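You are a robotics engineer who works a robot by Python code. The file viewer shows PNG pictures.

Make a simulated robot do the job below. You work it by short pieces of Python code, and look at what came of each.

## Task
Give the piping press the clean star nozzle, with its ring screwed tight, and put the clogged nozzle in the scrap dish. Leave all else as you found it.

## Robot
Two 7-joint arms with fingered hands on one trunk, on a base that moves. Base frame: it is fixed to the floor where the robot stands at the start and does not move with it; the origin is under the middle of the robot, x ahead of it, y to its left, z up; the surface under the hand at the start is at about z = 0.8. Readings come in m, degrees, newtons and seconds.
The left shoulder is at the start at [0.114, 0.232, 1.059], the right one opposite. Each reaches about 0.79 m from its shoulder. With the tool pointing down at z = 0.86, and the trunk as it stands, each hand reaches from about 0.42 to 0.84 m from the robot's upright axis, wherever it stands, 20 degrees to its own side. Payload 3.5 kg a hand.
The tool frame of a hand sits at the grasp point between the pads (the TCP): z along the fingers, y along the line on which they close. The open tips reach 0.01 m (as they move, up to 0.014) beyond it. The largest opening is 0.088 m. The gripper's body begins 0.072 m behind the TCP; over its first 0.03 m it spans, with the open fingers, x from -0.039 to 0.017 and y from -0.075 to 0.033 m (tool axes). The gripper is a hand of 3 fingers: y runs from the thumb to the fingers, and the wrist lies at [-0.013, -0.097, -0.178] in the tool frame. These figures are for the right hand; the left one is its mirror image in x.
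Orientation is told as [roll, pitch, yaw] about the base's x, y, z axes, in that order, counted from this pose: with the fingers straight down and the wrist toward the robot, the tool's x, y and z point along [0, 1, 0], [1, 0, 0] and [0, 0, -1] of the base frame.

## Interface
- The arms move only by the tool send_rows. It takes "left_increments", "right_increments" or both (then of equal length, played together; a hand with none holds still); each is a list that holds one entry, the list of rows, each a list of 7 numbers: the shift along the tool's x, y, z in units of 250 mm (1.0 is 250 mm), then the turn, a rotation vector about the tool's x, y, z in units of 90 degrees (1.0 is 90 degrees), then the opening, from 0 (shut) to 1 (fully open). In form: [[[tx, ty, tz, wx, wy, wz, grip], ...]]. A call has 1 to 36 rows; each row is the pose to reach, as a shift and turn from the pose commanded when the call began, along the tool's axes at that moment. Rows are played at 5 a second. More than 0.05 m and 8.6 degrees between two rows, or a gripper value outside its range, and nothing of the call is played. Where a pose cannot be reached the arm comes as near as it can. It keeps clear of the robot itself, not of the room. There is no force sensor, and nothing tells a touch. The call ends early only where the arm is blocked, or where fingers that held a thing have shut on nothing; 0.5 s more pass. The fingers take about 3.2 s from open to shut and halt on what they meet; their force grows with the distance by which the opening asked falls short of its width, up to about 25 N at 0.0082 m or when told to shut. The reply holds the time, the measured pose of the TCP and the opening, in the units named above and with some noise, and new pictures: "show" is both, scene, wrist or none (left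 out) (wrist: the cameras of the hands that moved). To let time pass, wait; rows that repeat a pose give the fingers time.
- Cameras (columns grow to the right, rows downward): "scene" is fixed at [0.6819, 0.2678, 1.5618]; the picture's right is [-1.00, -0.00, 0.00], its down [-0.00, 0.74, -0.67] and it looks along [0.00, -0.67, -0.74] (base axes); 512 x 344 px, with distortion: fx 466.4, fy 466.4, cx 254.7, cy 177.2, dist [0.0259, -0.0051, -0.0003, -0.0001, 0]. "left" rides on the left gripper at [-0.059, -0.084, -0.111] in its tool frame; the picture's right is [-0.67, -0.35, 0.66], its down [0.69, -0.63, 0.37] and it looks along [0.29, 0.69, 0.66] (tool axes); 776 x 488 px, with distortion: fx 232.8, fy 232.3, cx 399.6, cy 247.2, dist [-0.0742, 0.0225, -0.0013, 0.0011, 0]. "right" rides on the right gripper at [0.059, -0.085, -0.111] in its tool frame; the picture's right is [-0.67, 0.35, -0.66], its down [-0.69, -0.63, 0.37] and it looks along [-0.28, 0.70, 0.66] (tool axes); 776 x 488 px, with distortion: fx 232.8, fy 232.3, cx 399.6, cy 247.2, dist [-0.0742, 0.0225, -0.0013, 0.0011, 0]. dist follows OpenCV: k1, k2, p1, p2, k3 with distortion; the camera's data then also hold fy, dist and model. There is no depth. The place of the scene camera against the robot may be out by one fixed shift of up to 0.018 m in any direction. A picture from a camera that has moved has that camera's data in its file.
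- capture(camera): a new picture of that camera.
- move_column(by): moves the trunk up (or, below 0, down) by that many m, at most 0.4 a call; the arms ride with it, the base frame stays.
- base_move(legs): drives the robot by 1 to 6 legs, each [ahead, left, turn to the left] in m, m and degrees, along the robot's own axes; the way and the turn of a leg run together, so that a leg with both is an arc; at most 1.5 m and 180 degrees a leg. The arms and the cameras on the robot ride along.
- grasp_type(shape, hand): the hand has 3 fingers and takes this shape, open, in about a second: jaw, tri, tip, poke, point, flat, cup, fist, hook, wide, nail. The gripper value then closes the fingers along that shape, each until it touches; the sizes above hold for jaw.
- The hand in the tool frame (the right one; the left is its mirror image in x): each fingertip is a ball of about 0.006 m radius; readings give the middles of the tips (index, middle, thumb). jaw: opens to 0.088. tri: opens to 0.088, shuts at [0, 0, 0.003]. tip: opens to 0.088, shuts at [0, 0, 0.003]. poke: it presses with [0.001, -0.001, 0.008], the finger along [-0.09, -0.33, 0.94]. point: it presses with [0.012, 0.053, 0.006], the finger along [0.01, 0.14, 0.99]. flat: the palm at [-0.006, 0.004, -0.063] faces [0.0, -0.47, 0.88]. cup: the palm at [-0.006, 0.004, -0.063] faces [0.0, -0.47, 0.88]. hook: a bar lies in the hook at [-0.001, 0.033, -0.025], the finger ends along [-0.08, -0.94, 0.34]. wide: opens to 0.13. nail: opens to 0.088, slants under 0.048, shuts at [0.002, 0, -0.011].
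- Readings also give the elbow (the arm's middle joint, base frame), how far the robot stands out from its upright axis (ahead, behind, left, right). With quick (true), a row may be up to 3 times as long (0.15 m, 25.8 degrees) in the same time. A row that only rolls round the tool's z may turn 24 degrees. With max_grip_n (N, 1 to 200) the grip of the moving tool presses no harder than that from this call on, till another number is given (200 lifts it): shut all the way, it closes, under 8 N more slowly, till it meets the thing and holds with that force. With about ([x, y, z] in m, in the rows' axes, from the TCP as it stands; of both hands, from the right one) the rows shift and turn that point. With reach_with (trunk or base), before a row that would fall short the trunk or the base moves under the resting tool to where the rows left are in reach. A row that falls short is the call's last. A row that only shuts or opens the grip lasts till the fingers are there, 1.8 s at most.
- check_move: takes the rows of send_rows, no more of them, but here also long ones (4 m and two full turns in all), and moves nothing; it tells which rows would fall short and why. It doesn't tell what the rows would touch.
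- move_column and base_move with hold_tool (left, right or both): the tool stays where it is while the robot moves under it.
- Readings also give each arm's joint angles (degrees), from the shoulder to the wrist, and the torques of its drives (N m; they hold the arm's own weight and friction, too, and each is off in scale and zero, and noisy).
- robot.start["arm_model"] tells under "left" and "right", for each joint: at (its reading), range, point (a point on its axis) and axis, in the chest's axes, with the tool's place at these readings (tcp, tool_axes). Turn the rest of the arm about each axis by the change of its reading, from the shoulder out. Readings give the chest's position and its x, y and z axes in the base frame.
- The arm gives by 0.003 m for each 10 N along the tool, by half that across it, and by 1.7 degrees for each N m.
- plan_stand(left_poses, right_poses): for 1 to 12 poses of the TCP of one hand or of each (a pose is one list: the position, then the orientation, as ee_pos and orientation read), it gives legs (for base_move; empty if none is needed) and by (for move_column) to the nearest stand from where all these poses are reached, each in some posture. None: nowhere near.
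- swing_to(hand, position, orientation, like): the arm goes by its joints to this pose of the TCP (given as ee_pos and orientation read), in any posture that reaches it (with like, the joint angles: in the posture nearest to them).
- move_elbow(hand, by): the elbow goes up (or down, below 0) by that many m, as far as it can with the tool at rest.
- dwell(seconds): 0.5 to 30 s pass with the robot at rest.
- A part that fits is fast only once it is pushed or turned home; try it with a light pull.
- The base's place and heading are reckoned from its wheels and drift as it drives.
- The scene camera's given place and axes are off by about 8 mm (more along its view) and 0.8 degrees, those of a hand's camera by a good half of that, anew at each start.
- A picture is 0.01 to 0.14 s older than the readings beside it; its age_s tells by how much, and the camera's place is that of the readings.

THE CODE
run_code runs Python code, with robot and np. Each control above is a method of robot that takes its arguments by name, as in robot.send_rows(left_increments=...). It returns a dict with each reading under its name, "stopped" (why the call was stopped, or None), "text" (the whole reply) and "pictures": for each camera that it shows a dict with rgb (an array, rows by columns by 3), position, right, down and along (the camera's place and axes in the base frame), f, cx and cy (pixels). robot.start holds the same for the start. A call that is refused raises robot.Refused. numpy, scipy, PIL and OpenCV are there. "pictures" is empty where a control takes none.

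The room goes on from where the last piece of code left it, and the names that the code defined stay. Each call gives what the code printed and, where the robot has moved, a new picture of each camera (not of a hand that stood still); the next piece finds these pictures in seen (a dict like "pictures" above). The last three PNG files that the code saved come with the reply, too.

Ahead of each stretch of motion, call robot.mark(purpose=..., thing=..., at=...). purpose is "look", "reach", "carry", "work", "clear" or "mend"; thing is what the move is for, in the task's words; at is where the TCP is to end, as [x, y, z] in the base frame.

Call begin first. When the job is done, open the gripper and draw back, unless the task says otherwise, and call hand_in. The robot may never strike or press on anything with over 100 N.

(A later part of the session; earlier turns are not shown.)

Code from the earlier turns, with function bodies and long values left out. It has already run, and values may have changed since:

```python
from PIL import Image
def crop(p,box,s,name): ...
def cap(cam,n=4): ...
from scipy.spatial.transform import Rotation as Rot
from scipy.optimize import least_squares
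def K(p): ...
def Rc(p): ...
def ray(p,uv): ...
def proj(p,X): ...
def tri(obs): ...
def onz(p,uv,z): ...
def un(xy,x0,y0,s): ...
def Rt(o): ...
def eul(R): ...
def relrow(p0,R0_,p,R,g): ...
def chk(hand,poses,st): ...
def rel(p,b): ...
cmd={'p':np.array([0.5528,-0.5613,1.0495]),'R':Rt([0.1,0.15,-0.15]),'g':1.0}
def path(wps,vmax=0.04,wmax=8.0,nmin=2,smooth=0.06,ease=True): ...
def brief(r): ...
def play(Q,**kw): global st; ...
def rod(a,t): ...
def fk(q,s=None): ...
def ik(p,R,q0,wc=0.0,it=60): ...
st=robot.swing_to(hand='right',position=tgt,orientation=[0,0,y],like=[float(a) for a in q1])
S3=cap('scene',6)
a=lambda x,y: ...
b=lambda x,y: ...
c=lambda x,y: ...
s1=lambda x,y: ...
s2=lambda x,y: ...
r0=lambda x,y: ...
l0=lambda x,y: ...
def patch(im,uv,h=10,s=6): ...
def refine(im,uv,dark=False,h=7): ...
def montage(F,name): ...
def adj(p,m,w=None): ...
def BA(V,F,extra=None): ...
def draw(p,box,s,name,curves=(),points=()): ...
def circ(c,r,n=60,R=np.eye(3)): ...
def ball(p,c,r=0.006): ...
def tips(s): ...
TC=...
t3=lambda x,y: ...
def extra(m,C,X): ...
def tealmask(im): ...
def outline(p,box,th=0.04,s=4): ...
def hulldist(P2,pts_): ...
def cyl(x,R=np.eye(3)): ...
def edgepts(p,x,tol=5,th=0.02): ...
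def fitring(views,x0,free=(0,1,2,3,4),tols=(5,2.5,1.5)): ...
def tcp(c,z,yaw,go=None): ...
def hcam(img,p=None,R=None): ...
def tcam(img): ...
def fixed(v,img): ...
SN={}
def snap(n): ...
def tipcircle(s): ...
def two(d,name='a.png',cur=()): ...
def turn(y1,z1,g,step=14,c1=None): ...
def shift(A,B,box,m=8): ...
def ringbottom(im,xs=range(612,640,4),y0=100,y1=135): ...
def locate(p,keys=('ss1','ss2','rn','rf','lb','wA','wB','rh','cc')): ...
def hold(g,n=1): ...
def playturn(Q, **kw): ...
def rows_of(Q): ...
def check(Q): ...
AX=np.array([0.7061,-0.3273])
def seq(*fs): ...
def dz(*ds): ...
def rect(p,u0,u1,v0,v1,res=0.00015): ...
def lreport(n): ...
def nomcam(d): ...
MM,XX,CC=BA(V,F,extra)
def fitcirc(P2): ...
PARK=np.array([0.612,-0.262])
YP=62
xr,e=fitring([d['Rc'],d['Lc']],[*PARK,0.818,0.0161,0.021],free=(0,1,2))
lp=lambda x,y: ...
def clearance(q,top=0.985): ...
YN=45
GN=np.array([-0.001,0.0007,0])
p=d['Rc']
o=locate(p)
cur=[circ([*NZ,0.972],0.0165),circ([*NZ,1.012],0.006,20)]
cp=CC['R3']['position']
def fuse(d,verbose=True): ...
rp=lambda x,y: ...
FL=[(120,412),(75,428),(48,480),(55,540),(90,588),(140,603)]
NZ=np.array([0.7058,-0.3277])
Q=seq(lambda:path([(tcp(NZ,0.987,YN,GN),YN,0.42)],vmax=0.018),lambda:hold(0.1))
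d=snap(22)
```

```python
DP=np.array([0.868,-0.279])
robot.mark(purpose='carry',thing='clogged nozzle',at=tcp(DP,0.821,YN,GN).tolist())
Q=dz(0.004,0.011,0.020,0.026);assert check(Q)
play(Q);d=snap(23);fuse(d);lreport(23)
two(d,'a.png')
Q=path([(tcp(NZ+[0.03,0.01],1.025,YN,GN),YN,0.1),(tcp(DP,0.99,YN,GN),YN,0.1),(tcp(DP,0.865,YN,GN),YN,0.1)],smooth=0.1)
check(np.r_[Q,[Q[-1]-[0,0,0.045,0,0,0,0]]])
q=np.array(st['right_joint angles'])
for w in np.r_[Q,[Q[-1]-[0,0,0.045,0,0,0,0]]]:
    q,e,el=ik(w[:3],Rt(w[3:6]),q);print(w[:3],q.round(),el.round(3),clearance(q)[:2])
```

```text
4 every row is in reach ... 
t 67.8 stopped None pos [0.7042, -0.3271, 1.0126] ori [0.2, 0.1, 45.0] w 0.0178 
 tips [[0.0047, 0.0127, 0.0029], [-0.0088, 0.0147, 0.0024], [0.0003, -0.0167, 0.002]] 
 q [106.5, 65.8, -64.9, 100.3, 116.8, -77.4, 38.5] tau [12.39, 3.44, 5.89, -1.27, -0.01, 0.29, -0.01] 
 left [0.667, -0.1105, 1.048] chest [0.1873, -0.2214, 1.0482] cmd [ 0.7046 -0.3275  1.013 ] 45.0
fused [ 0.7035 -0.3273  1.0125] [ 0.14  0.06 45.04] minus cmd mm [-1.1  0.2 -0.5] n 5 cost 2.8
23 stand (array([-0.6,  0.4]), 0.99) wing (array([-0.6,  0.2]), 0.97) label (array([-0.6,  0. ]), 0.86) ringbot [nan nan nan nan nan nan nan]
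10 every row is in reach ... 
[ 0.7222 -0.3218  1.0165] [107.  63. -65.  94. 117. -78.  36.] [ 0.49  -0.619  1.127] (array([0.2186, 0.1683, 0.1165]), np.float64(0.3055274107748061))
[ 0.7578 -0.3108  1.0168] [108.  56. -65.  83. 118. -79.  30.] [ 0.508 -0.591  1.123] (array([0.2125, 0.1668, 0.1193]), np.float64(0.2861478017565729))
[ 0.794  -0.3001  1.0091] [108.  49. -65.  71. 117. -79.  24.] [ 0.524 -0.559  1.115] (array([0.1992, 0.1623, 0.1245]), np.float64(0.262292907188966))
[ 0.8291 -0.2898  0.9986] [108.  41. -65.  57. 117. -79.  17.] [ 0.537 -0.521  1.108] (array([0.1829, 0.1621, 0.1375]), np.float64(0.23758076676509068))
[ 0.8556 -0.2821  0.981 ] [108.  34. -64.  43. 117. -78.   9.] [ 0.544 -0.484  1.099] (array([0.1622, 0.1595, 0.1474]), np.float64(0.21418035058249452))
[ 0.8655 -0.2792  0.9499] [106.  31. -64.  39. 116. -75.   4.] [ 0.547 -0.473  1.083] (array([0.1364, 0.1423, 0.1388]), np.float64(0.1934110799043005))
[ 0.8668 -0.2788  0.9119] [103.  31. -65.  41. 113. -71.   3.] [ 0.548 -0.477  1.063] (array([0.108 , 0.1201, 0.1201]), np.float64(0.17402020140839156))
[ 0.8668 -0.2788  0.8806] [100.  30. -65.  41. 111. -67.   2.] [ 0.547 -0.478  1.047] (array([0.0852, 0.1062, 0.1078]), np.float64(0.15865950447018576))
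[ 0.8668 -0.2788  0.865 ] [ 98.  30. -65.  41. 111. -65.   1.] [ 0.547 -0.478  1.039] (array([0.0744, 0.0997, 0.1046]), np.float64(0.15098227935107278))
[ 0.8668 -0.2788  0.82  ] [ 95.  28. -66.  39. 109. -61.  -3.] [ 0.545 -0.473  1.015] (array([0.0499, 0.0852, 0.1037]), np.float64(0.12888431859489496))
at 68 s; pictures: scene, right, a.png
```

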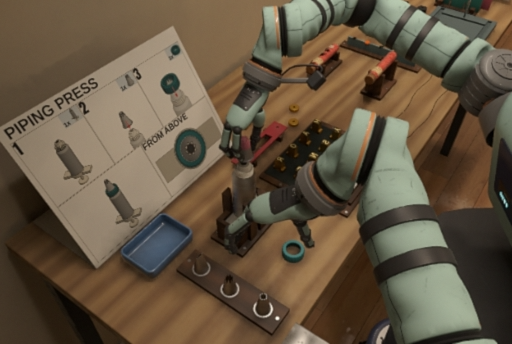

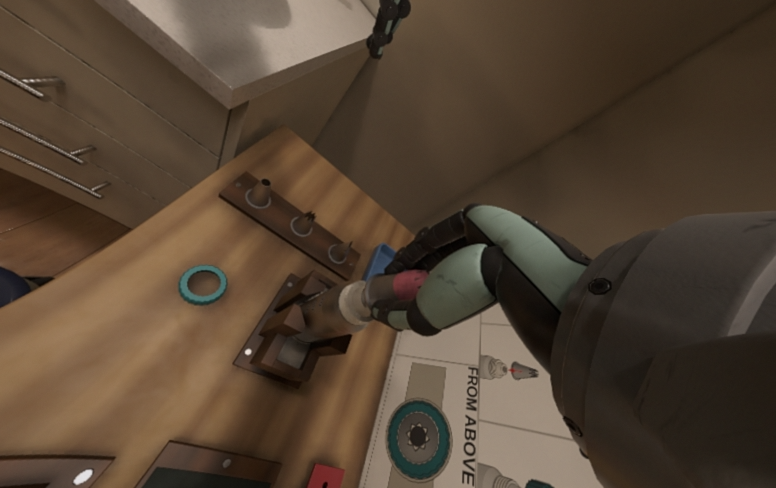

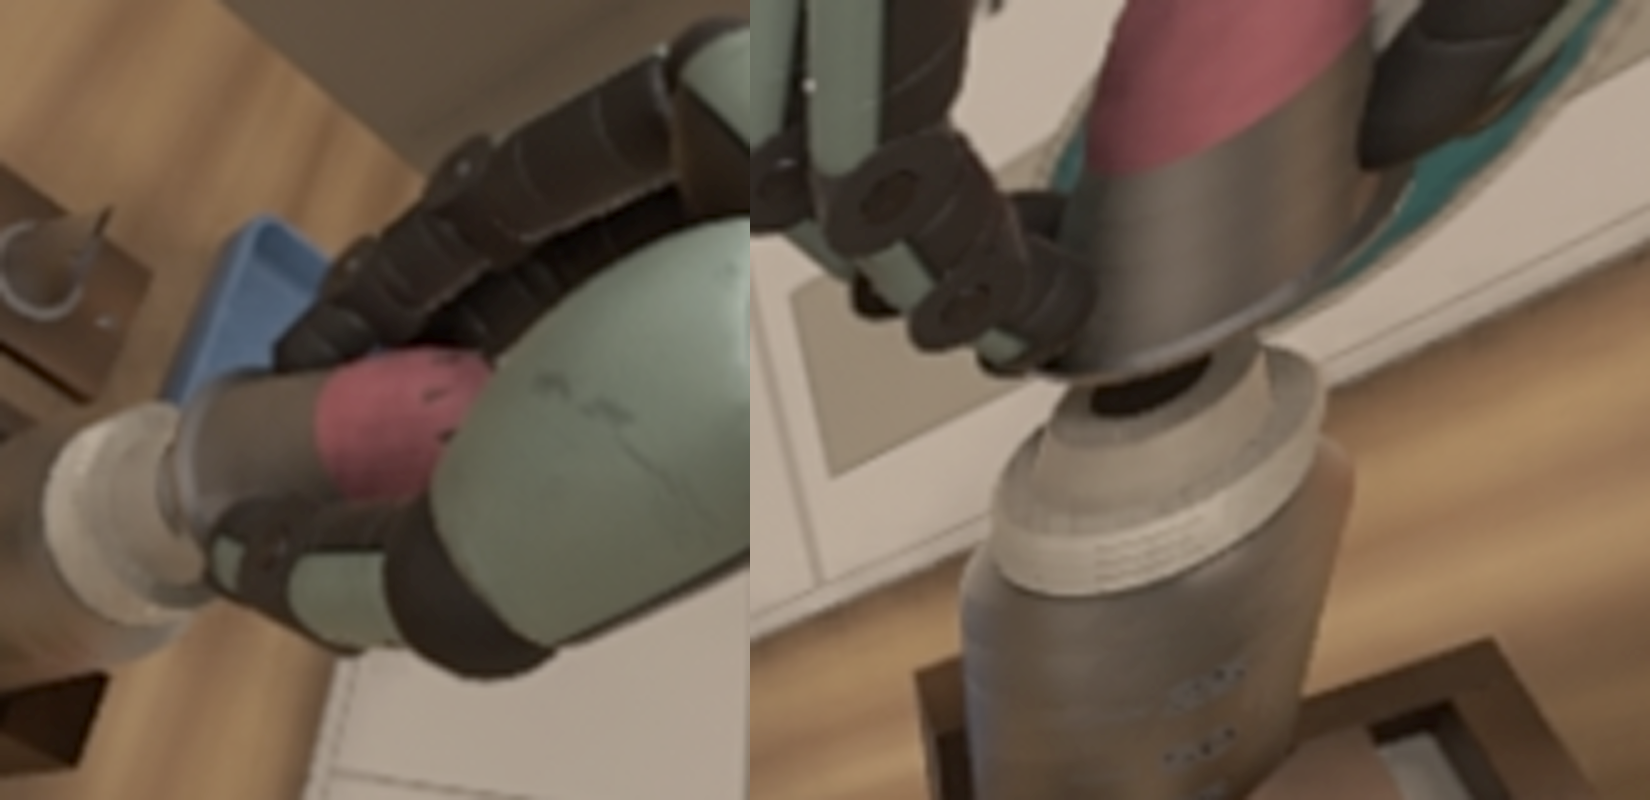

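```python
play(Q);d=snap(24);fuse(d);lreport(24);print(st['right_elbow'])
q=np.array(st['right_joint angles']);print(clearance(q))
q2,e,el=ik(cmd['p']-[0,0,0.044],cmd['R'],q);print(el,clearance(q2))
Image.fromarray(d['L']['rgb']).save('b.png')
p,R,J,A=fk(q)
draw(d['Sc'],(90,60,400,300),4,'a.png',[ball(CC['S'],J[3]+s*(J[5]-J[3]),0.04) for s in (0,.25,.5,.65,.8,1)])
```

```text
t 70.8 stopped None pos [0.8696, -0.2779, 0.8649] ori [0.3, 0.1, 45.0] w 0.0169 
 tips [[0.0047, 0.0127, 0.0029], [-0.0102, 0.0138, 0.004], [0.0003, -0.0167, 0.002]] 
 q [98.8, 30.0, -65.6, 41.6, 110.6, -65.7, 1.3] tau [16.76, 5.34, 3.88, 0.85, 0.07, 0.41, 0.0] 
 left [0.6672, -0.1101, 1.0479] chest [0.1868, -0.2202, 1.047] cmd [ 0.8668 -0.2788  0.865 ] 45.0
fused [ 0.8689 -0.2773  0.8638] [ 0.22  0.12 45.05] minus cmd mm [ 2.1  1.5 -1.2] n 1 cost 0.5
24 stand (array([-0.2,  0.2]), 0.99) wing (array([-0.2, -0.2]), 0.99) label (array([-0.2, -0.2]), 0.88) ringbot [nan nan nan nan nan nan nan]
[0.547, -0.4779, 1.0433]
(array([0.0738, 0.0987, 0.1033]), np.float64(0.154595018873657), array([ 0.806, -0.353,  1.045]), array([ 0.829, -0.33 ,  1.001]))
[ 0.545  -0.4724  1.0153] (array([0.05  , 0.0854, 0.1037]), np.float64(0.12937828522883904), array([ 0.807, -0.356,  0.999]), array([ 0.831, -0.333,  0.955]))
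at 71 s; pictures: scene, right, b.png, a.png
```

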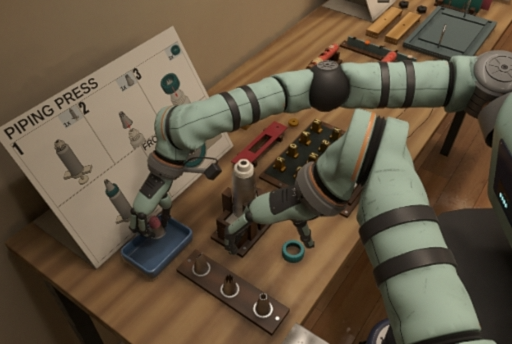

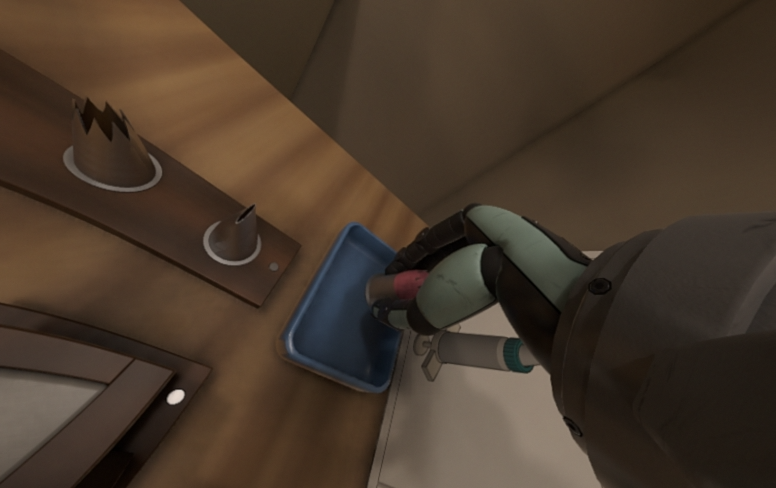

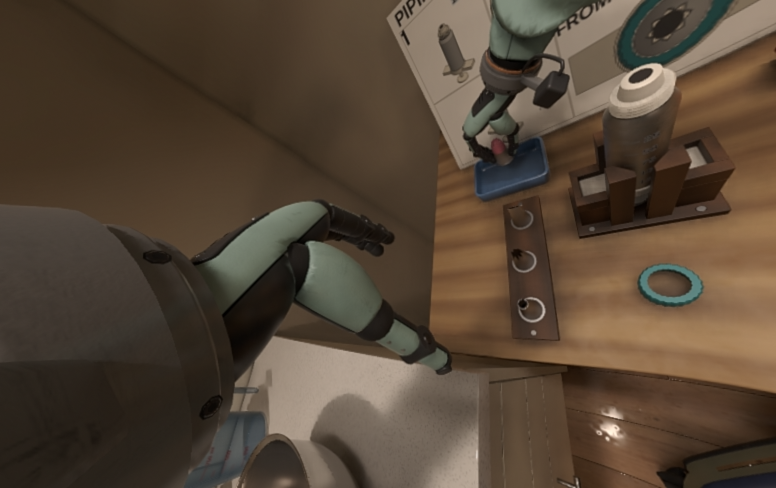

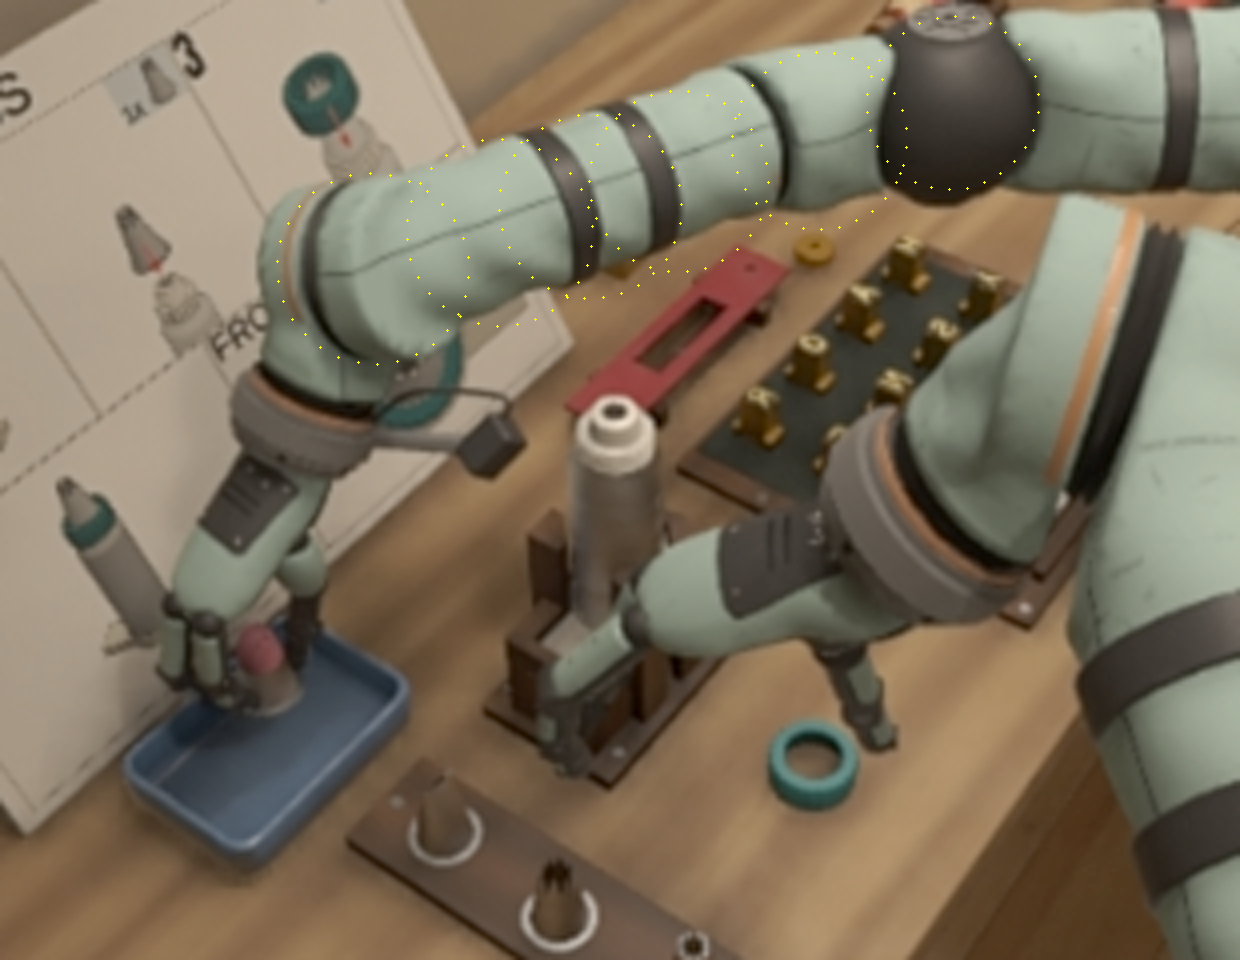

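```python
Q=seq(lambda:path([(cmd['p']+[0.001,0.001,-0.038],YN,0.1)],vmax=0.016,ease=False),lambda:dz(-0.004,-0.0055),lambda:hold(0.45));assert check(Q)
play(Q);d=snap(25);fuse(d);lreport(25);print(st['right_elbow'])
Image.fromarray(np.hstack([draw(d['Rc'],(290,200,480,400),4,None),draw(d['Lc'],(440,40,690,240),4,None)])).save('a.png')
draw(SN[24]['Rc'],(50,85,180,205),7,'b.png',[circ([0.7315,-0.1812,0.809],0.0167),circ([0.7315,-0.1812,0.85],0.0055,20)])
```

```text
6 every row is in reach ... 
t 73.3 stopped None pos [0.8687, -0.2744, 0.822] ori [0.3, 0.1, 45.0] w 0.0374 
 tips [[0.0046, 0.0258, 0.0045], [-0.0081, 0.0257, 0.004], [-0.0007, -0.0257, 0.003]] 
 q [95.1, 27.8, -65.3, 39.8, 107.9, -61.5, -1.8] tau [17.15, 4.86, 3.94, 1.15, 0.15, 0.33, 0.02] 
 left [0.6672, -0.11, 1.0479] chest [0.1868, -0.2201, 1.047] cmd [ 0.8678 -0.2778  0.8215] 45.0
fused [ 0.8684 -0.2752  0.821 ] [ 0.22  0.1  45.05] minus cmd mm [ 0.6  2.6 -0.5] n 1 cost 2.4
25 stand (array([0. , 0.2]), 0.99) wing (array([ 0. , -0.2]), 0.99) label (array([ 0. , -0.4]), 0.88) ringbot [nan nan nan nan nan nan nan]
[0.5449, -0.4738, 1.0186]
at 73 s; pictures: scene, right, a.png, b.png
```

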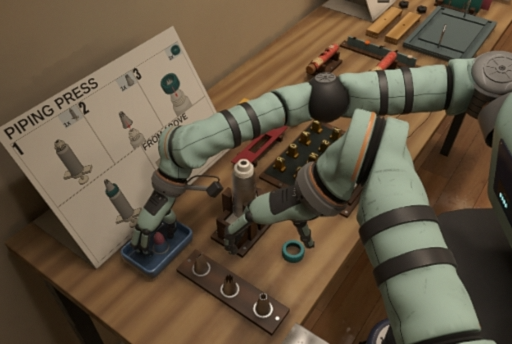

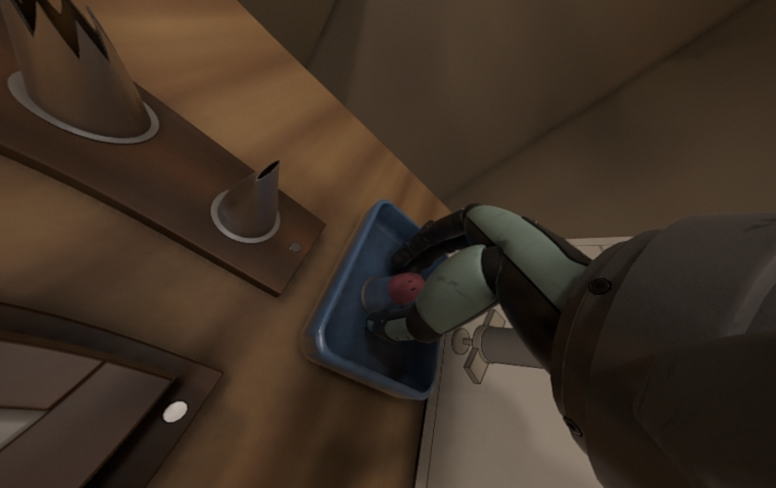

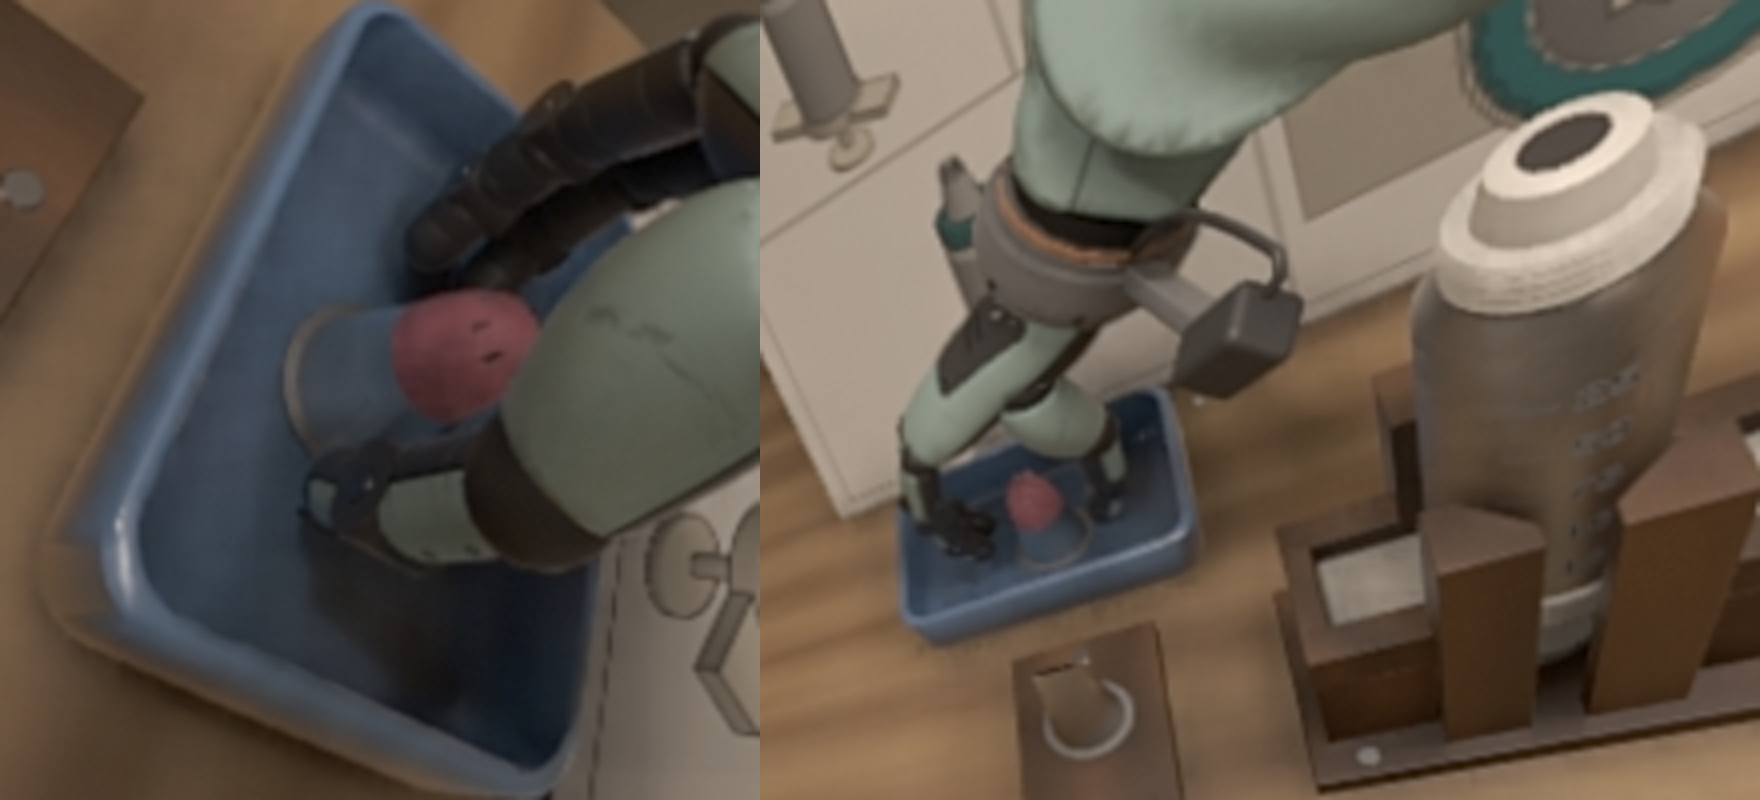

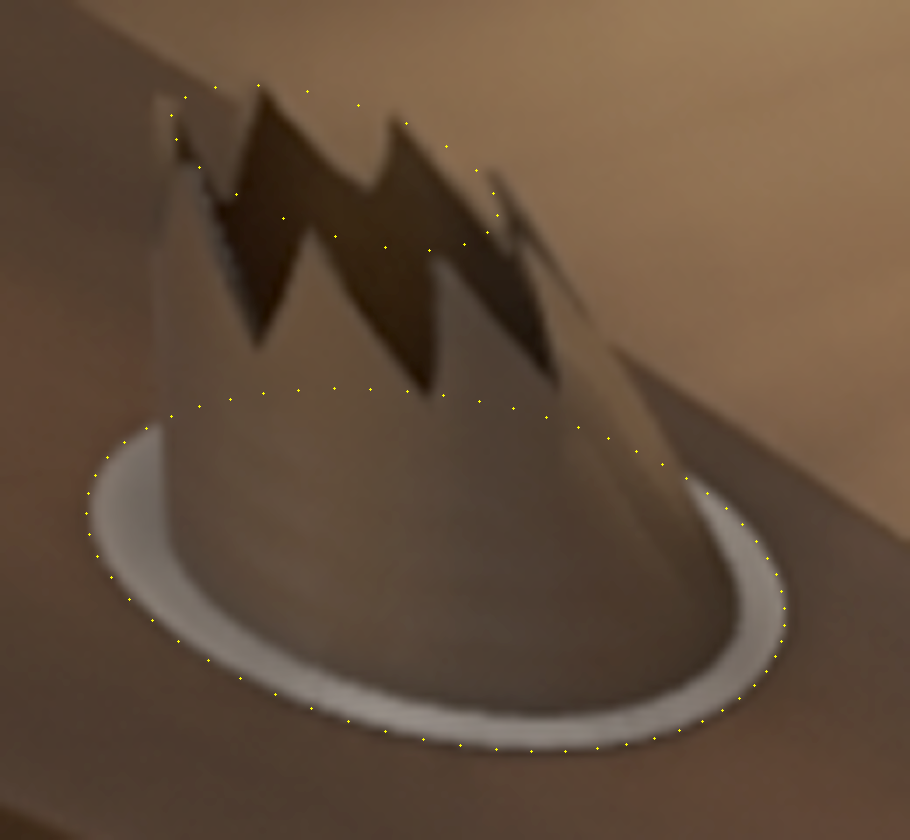

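```python
cmd['p']=cmd['p']+[0.0005,0.0015,-0.0005]
STAR=np.array([0.7315,-0.1812]);YS=32
p0=cmd['p'].copy()
Q=path([(p0+[0,0,0.095],YN,0.45),(tcp(STAR,0.915,YS,GN),YS,0.45),(tcp(STAR,0.862,YS,GN),YS,0.45)],smooth=0.07,vmax=0.036)
assert check(Q)
q=np.array(st['right_joint angles']);cl=[]
for w in Q:
    q,e,el=ik(w[:3],Rt(w[3:6]),q);cm=w[:3]+Rt(w[3:6])@[0.064,-0.097,-0.122]
    cl.append([clearance(q)[0].min(),np.hypot(max(0,np.linalg.norm(cm[:2]-AX)-0.021),max(0,cm[2]-0.985))]);print(w[:3],np.round(cl[-1],3))
assert np.min(cl,0)[0]>0.055 and np.min(cl,0)[1]>0.025
robot.mark(purpose='reach',thing='clean star nozzle',at=tcp(STAR,0.824,YS,GN).tolist())
play(Q);d=snap(26);fuse(d);lreport(26);print(st['right_elbow'])
cs=[circ([*STAR,0.809],0.0167),circ([*STAR,0.85],0.0055,20)]
Image.fromarray(np.hstack([draw(d['Rc'],(300,200,460,360),5,None,cs),draw(d['Lc'],(460,180,620,340),5,None,cs)])).save('a.png')
```

```text
11 every row is in reach ... 
[ 0.8683 -0.2763  0.8373] [0.055 0.035]
[ 0.8682 -0.2762  0.8697] [0.076 0.035]
[ 0.8653 -0.2742  0.8987] [0.096 0.049]
[ 0.8507 -0.2641  0.9135] [0.105 0.06 ]
[ 0.8259 -0.2469  0.9156] [0.09  0.069]
[ 0.7992 -0.2284  0.9155] [0.08  0.088]
[ 0.7725 -0.2099  0.9152] [0.08  0.114]
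[ 0.7477 -0.1927  0.9127] [0.089 0.141]
[ 0.7333 -0.1827  0.8975] [0.092 0.155]
[ 0.7306 -0.1809  0.8747] [0.087 0.155]
[ 0.7304 -0.1807  0.862 ] [0.084 0.154]
t 76.6 stopped None pos [0.7282, -0.1817, 0.8645] ori [0.0, 0.0, 32.2] w 0.0381 
 tips [[0.0046, 0.0258, 0.0045], [-0.0094, 0.0253, 0.0042], [0.0001, -0.0279, 0.0027]] 
 q [105.8, 38.1, -82.0, 90.1, 84.6, -66.1, 70.1] tau [14.32, 4.49, 6.11, -0.54, -0.18, 0.15, 0.0] 
 left [0.6658, -0.1095, 1.0488] chest [0.1877, -0.2207, 1.0481] cmd [ 0.7304 -0.1807  0.862 ] 32.00000000000001
fused [ 0.7292 -0.1823  0.8638] [-0.03  0.01 32.23] minus cmd mm [-1.1 -1.5  1.8] n 2 cost 3.3
26 stand (array([0. , 0.2]), 0.94) wing (array([-1.6,  6. ]), 0.42) label (array([-1., -6.]), 0.36) ringbot [nan nan nan nan nan nan nan]
[0.5426, -0.5104, 1.0844]
at 77 s; pictures: scene, right, a.png
```

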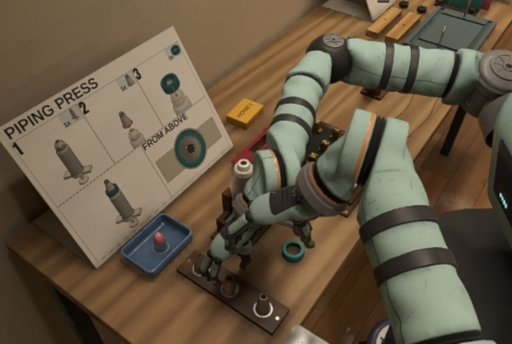

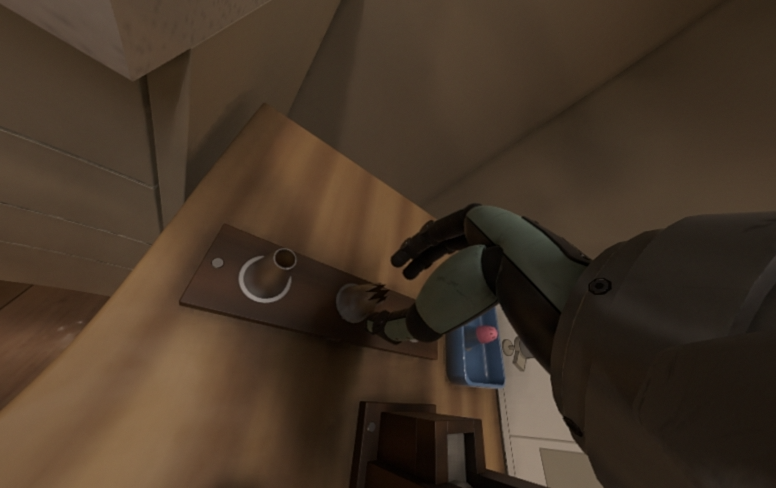

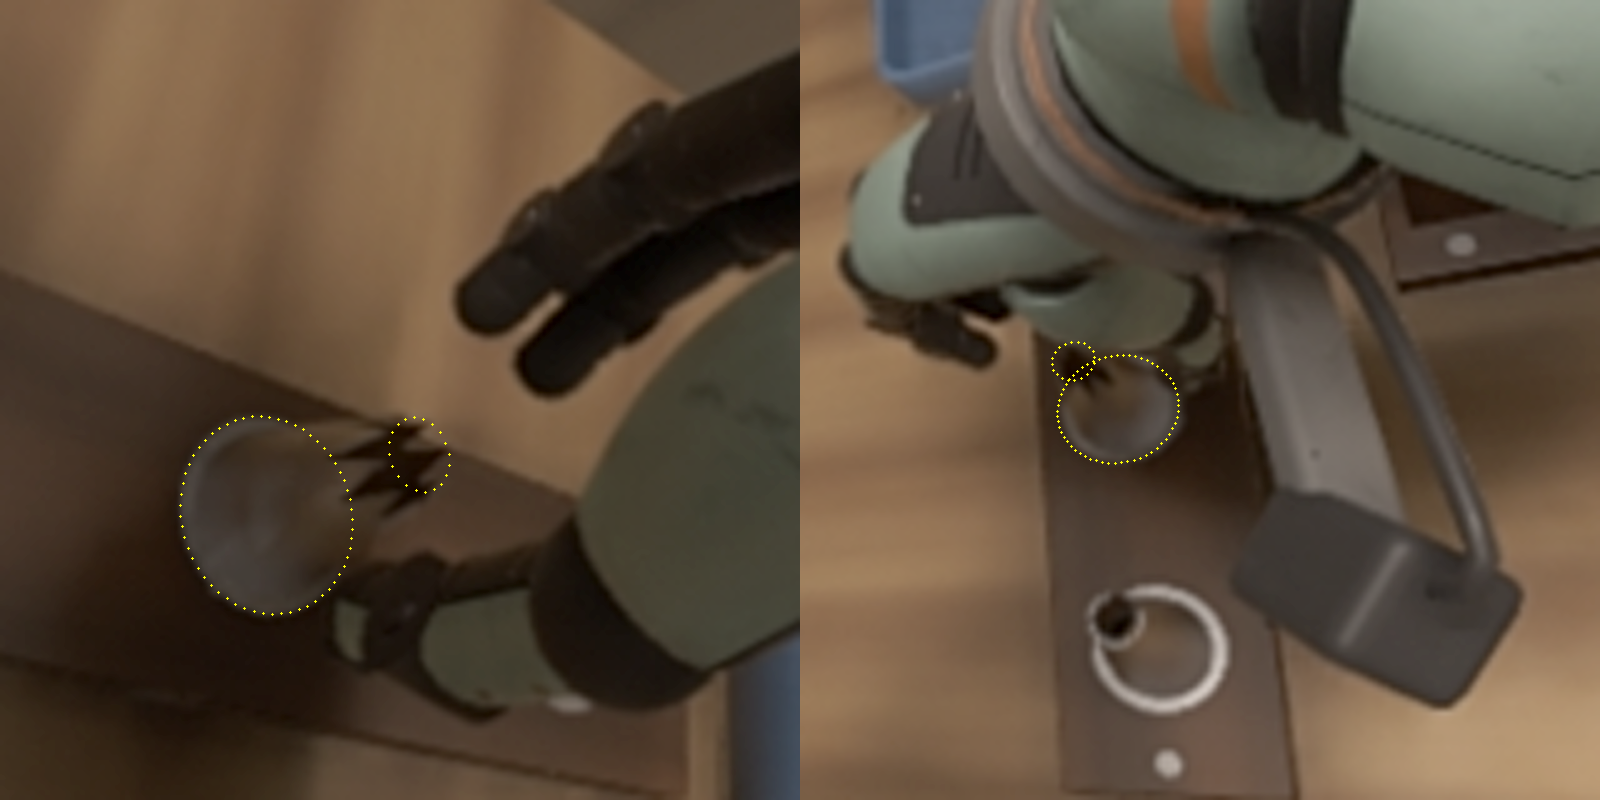

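```python
cmd['p']=cmd['p']+[-0.0007,-0.0011,0.0012]
GN=np.array([-0.0014,-0.0002,0])
Q=seq(lambda:path([(tcp(STAR,0.8238,YS,GN),YS,0.40)],vmax=0.018),lambda:hold(0.1));assert check(Q)
play(Q,max_grip_n=8);d=snap(27);fuse(d);print(tipcircle(st))
Image.fromarray(np.hstack([draw(d['Rc'],(330,230,460,360),6,None,cs),draw(SN[22]['Rc'],(330,230,460,360),6,None)])).save('a.png')
```

```text
5 every row is in reach ... 
t 79.1 stopped None pos [0.7307, -0.179, 0.8231] ori [0.0, 0.1, 32.0] w 0.0164 
 tips [[0.0062, 0.0114, 0.0043], [-0.0097, 0.0131, 0.0043], [-0.0007, -0.0161, 0.0017]] 
 q [101.7, 35.8, -83.2, 88.5, 78.7, -63.4, 70.9] tau [14.88, 4.34, 5.94, 0.13, -0.13, 0.13, -0.01] 
 left [0.6658, -0.1096, 1.0488] chest [0.1877, -0.2207, 1.0481] cmd [ 0.7309 -0.1799  0.8238] 32.0
fused [ 0.7302 -0.1794  0.8233] [-0.03  0.07 32.17] minus cmd mm [-0.7  0.5 -0.5] n 2 cost 3.8
[-0.0032 -0.0009  0.0154]
at 79 s; pictures: scene, right, a.png
```

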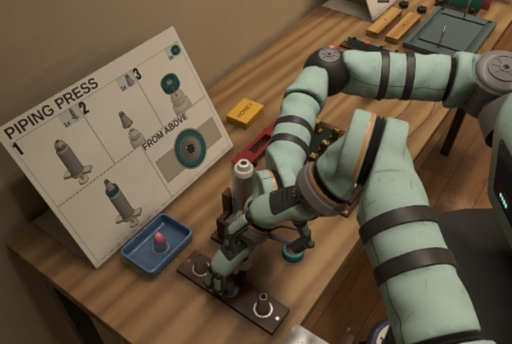

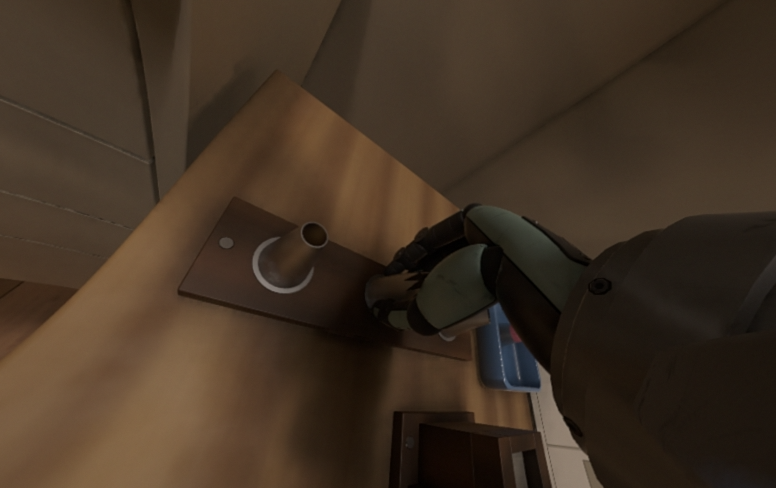

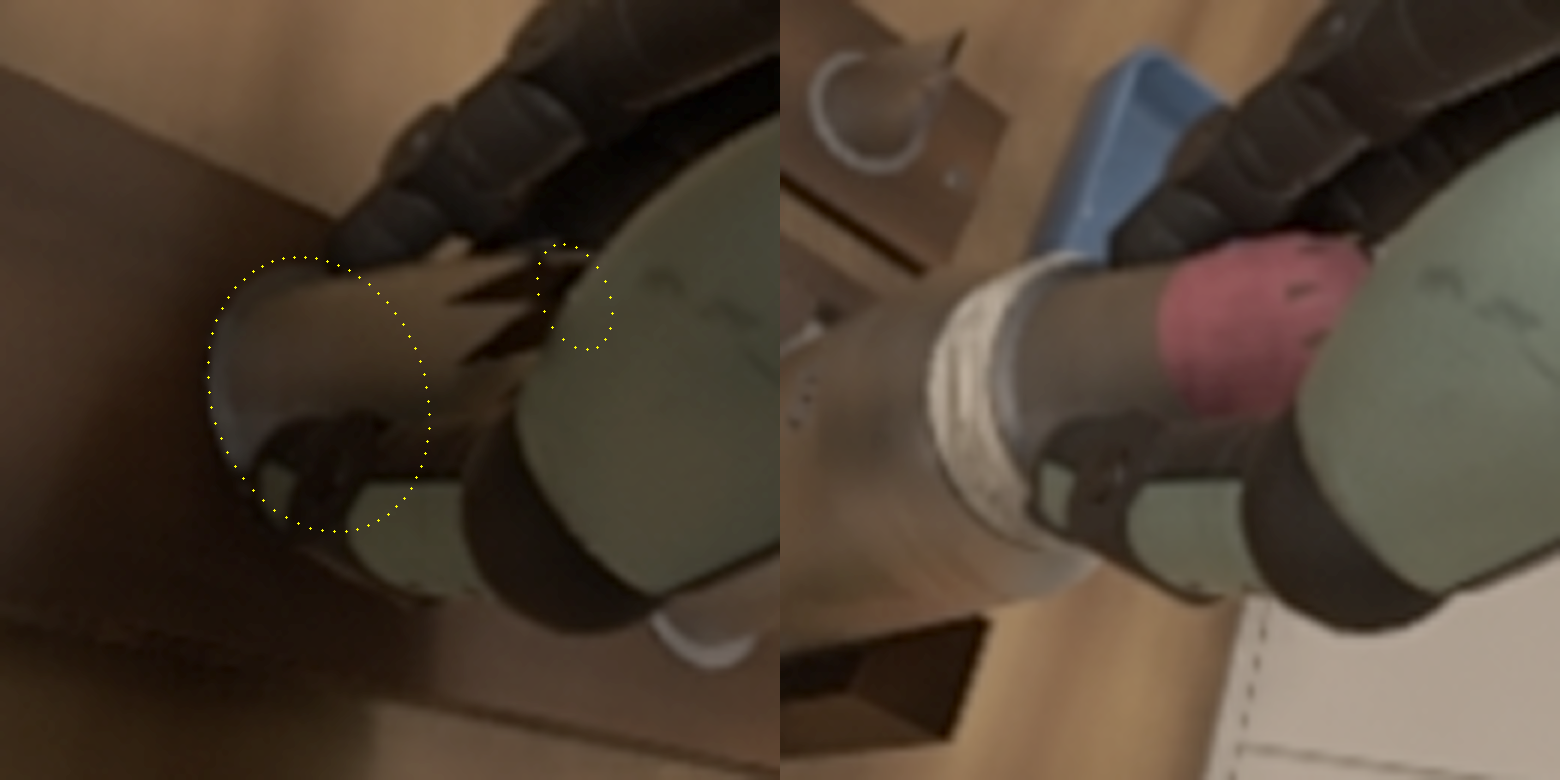

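```python
Q=seq(lambda:dz(0.005,0.016),lambda:path([(cmd['p']+[0,0,0.05],YS,0.1),([0.726,-0.225,1.02],40,0.1),(tcp(NZ,1.04,YN,GN),YN,0.1),(tcp(NZ,1.008,YN,GN),YN,0.1)],smooth=0.06,vmax=0.036))
assert check(Q)
q=np.array(st['right_joint angles']);cl=[]
for w in Q:
    q,e,el=ik(w[:3],Rt(w[3:6]),q);cl.append(clearance(q)[0].min());print(w[:3],np.round(cl[-1],3))
assert min(cl)>0.055
robot.mark(purpose='carry',thing='clean star nozzle',at=tcp(NZ,0.987,YN,GN).tolist())
play(Q);d=snap(28);fuse(d);lreport(28)
two(d,'a.png');two(SN[23],'b.png')
```

```text
13 every row is in reach ... 
[ 0.7309 -0.1799  0.8288] 0.067
[ 0.7309 -0.1799  0.8398] 0.072
[ 0.7309 -0.18    0.8566] 0.082
[ 0.7306 -0.1825  0.8897] 0.09
[ 0.7297 -0.1911  0.9218] 0.094
[ 0.7285 -0.202   0.9535] 0.099
[ 0.7273 -0.2131  0.985 ] 0.112
[ 0.7251 -0.2279  1.0122] 0.126
[ 0.7199 -0.2544  1.0253] 0.129
[ 0.7133 -0.2862  1.0319] 0.132
[ 0.7075 -0.3144  1.0333] 0.133
[ 0.7053 -0.3249  1.0194] 0.119
[ 0.705  -0.3266  1.008 ] 0.108
t 82.4 stopped None pos [0.7066, -0.325, 1.0078] ori [0.2, 0.1, 44.7] w 0.0166 
 tips [[0.0065, 0.0115, 0.0026], [-0.0088, 0.0133, 0.0036], [-0.0007, -0.0161, 0.0017]] 
 q [107.9, 65.9, -67.9, 100.0, 116.6, -75.1, 37.7] tau [13.03, 3.17, 5.95, -1.23, 0.0, 0.26, 0.0] 
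 left [0.6676, -0.11, 1.0485] chest [0.1869, -0.2219, 1.0478] cmd [ 0.705  -0.3266  1.008 ] 45.0
fused [ 0.706  -0.3256  1.0076] [ 0.2   0.15 44.89] minus cmd mm [ 1.1  1.  -0.4] n 4 cost 2.8
28 stand (array([-0.4,  0.4]), 0.99) wing (array([-0.6,  0.2]), 0.97) label (array([-0.6,  0. ]), 0.84) ringbot [nan nan nan nan nan nan nan]
at 82 s; pictures: scene, right, a.png, b.png
```

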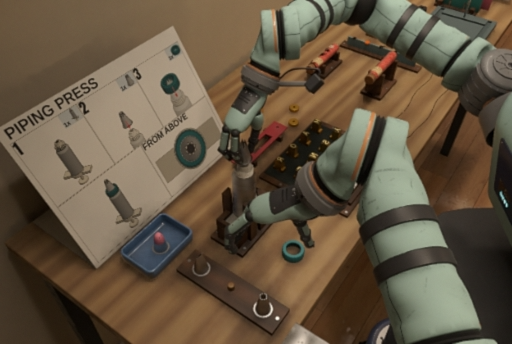

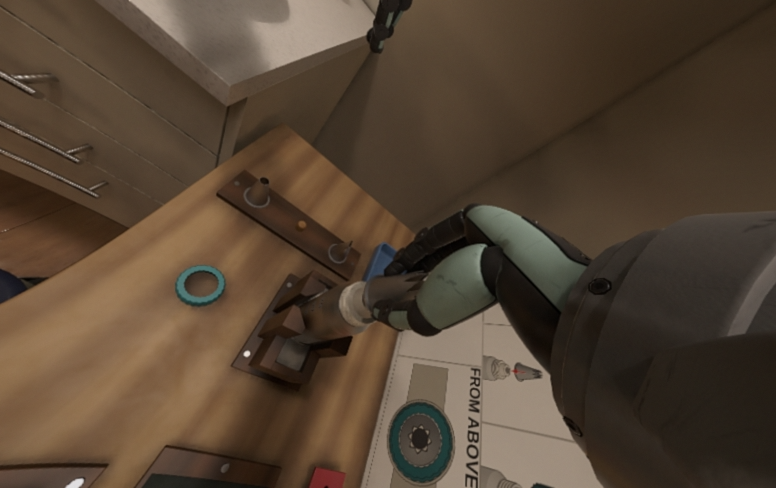

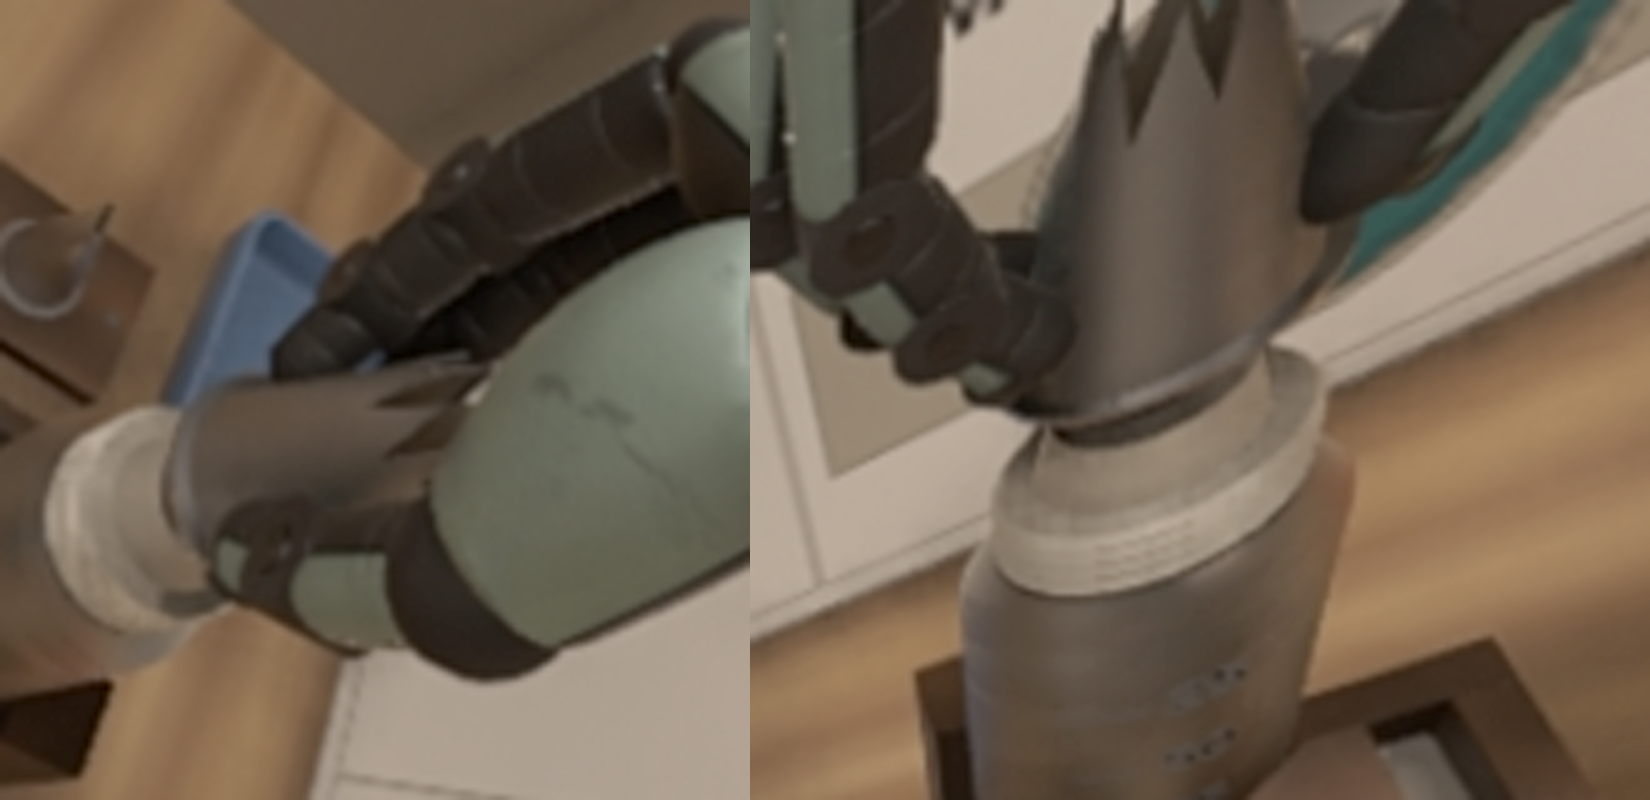

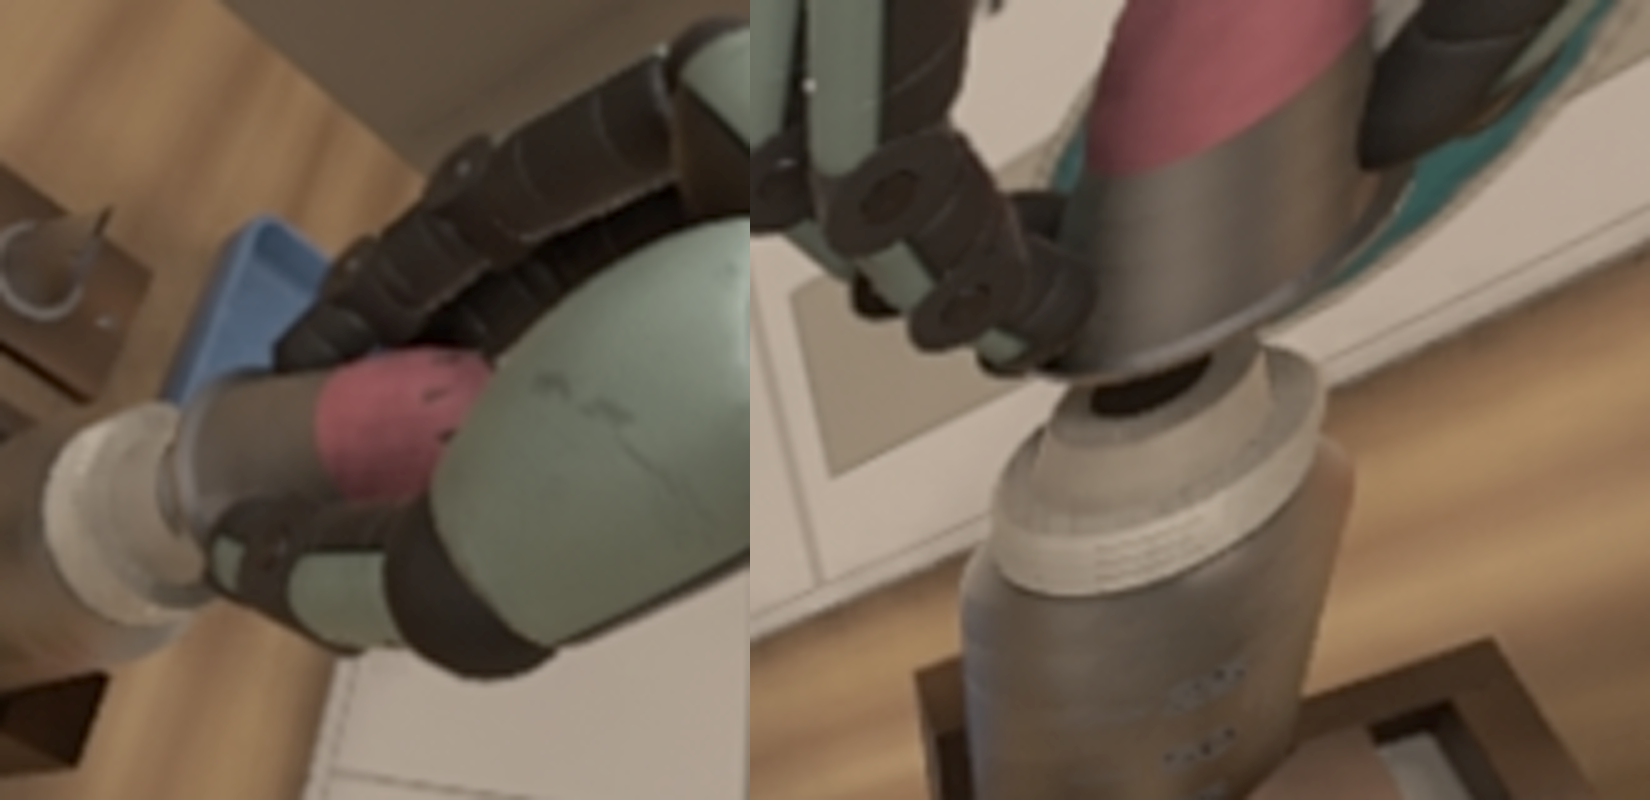

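```python
def fitc3(obs,x0,r=None):
    def res(x):
        rr=x[3] if r is None else r
        return [np.linalg.norm(onz(p,uv,x[2])[:2]-x[:2])-rr for p,uv in obs]
    o=least_squares(res,x0,x_scale=1e-3);return o.x,np.abs(o.fun).max()
obs=[(d['Rc'],rp(*q)) for q in [(230,378),(195,395),(176,435),(173,480),(185,525),(205,555)]]+[(d['Lc'],lp(*q)) for q in [(1010,407),(1060,421),(1130,411),(1200,382),(1270,335),(1330,280),(1358,230)]]
fl,e=fitc3(obs,[0.706,-0.327,0.993],r=0.0165);print('flange',fl,e)
obs=[(d['Rc'],rp(*q)) for q in [(160,408),(110,418),(80,460),(76,520),(100,580),(150,615)]]+[(d['Lc'],lp(*q)) for q in [(1030,443),(996,490),(1012,525),(1080,540),(1180,513),(1270,456),(1322,398),(1312,362)]]
nk,e=fitc3(obs,[0.706,-0.327,0.971,0.016]);print('neck',nk,e)
two(d,'a.png',[circ(fl,0.0165),circ(nk[:3],nk[3])])
```

```text
flange [ 0.708  -0.3278  0.992 ] 0.0006716007729194312
neck [ 0.7055 -0.3269  0.9711  0.0164] 0.0015624752912083116
at 82 s; pictures: a.png
```

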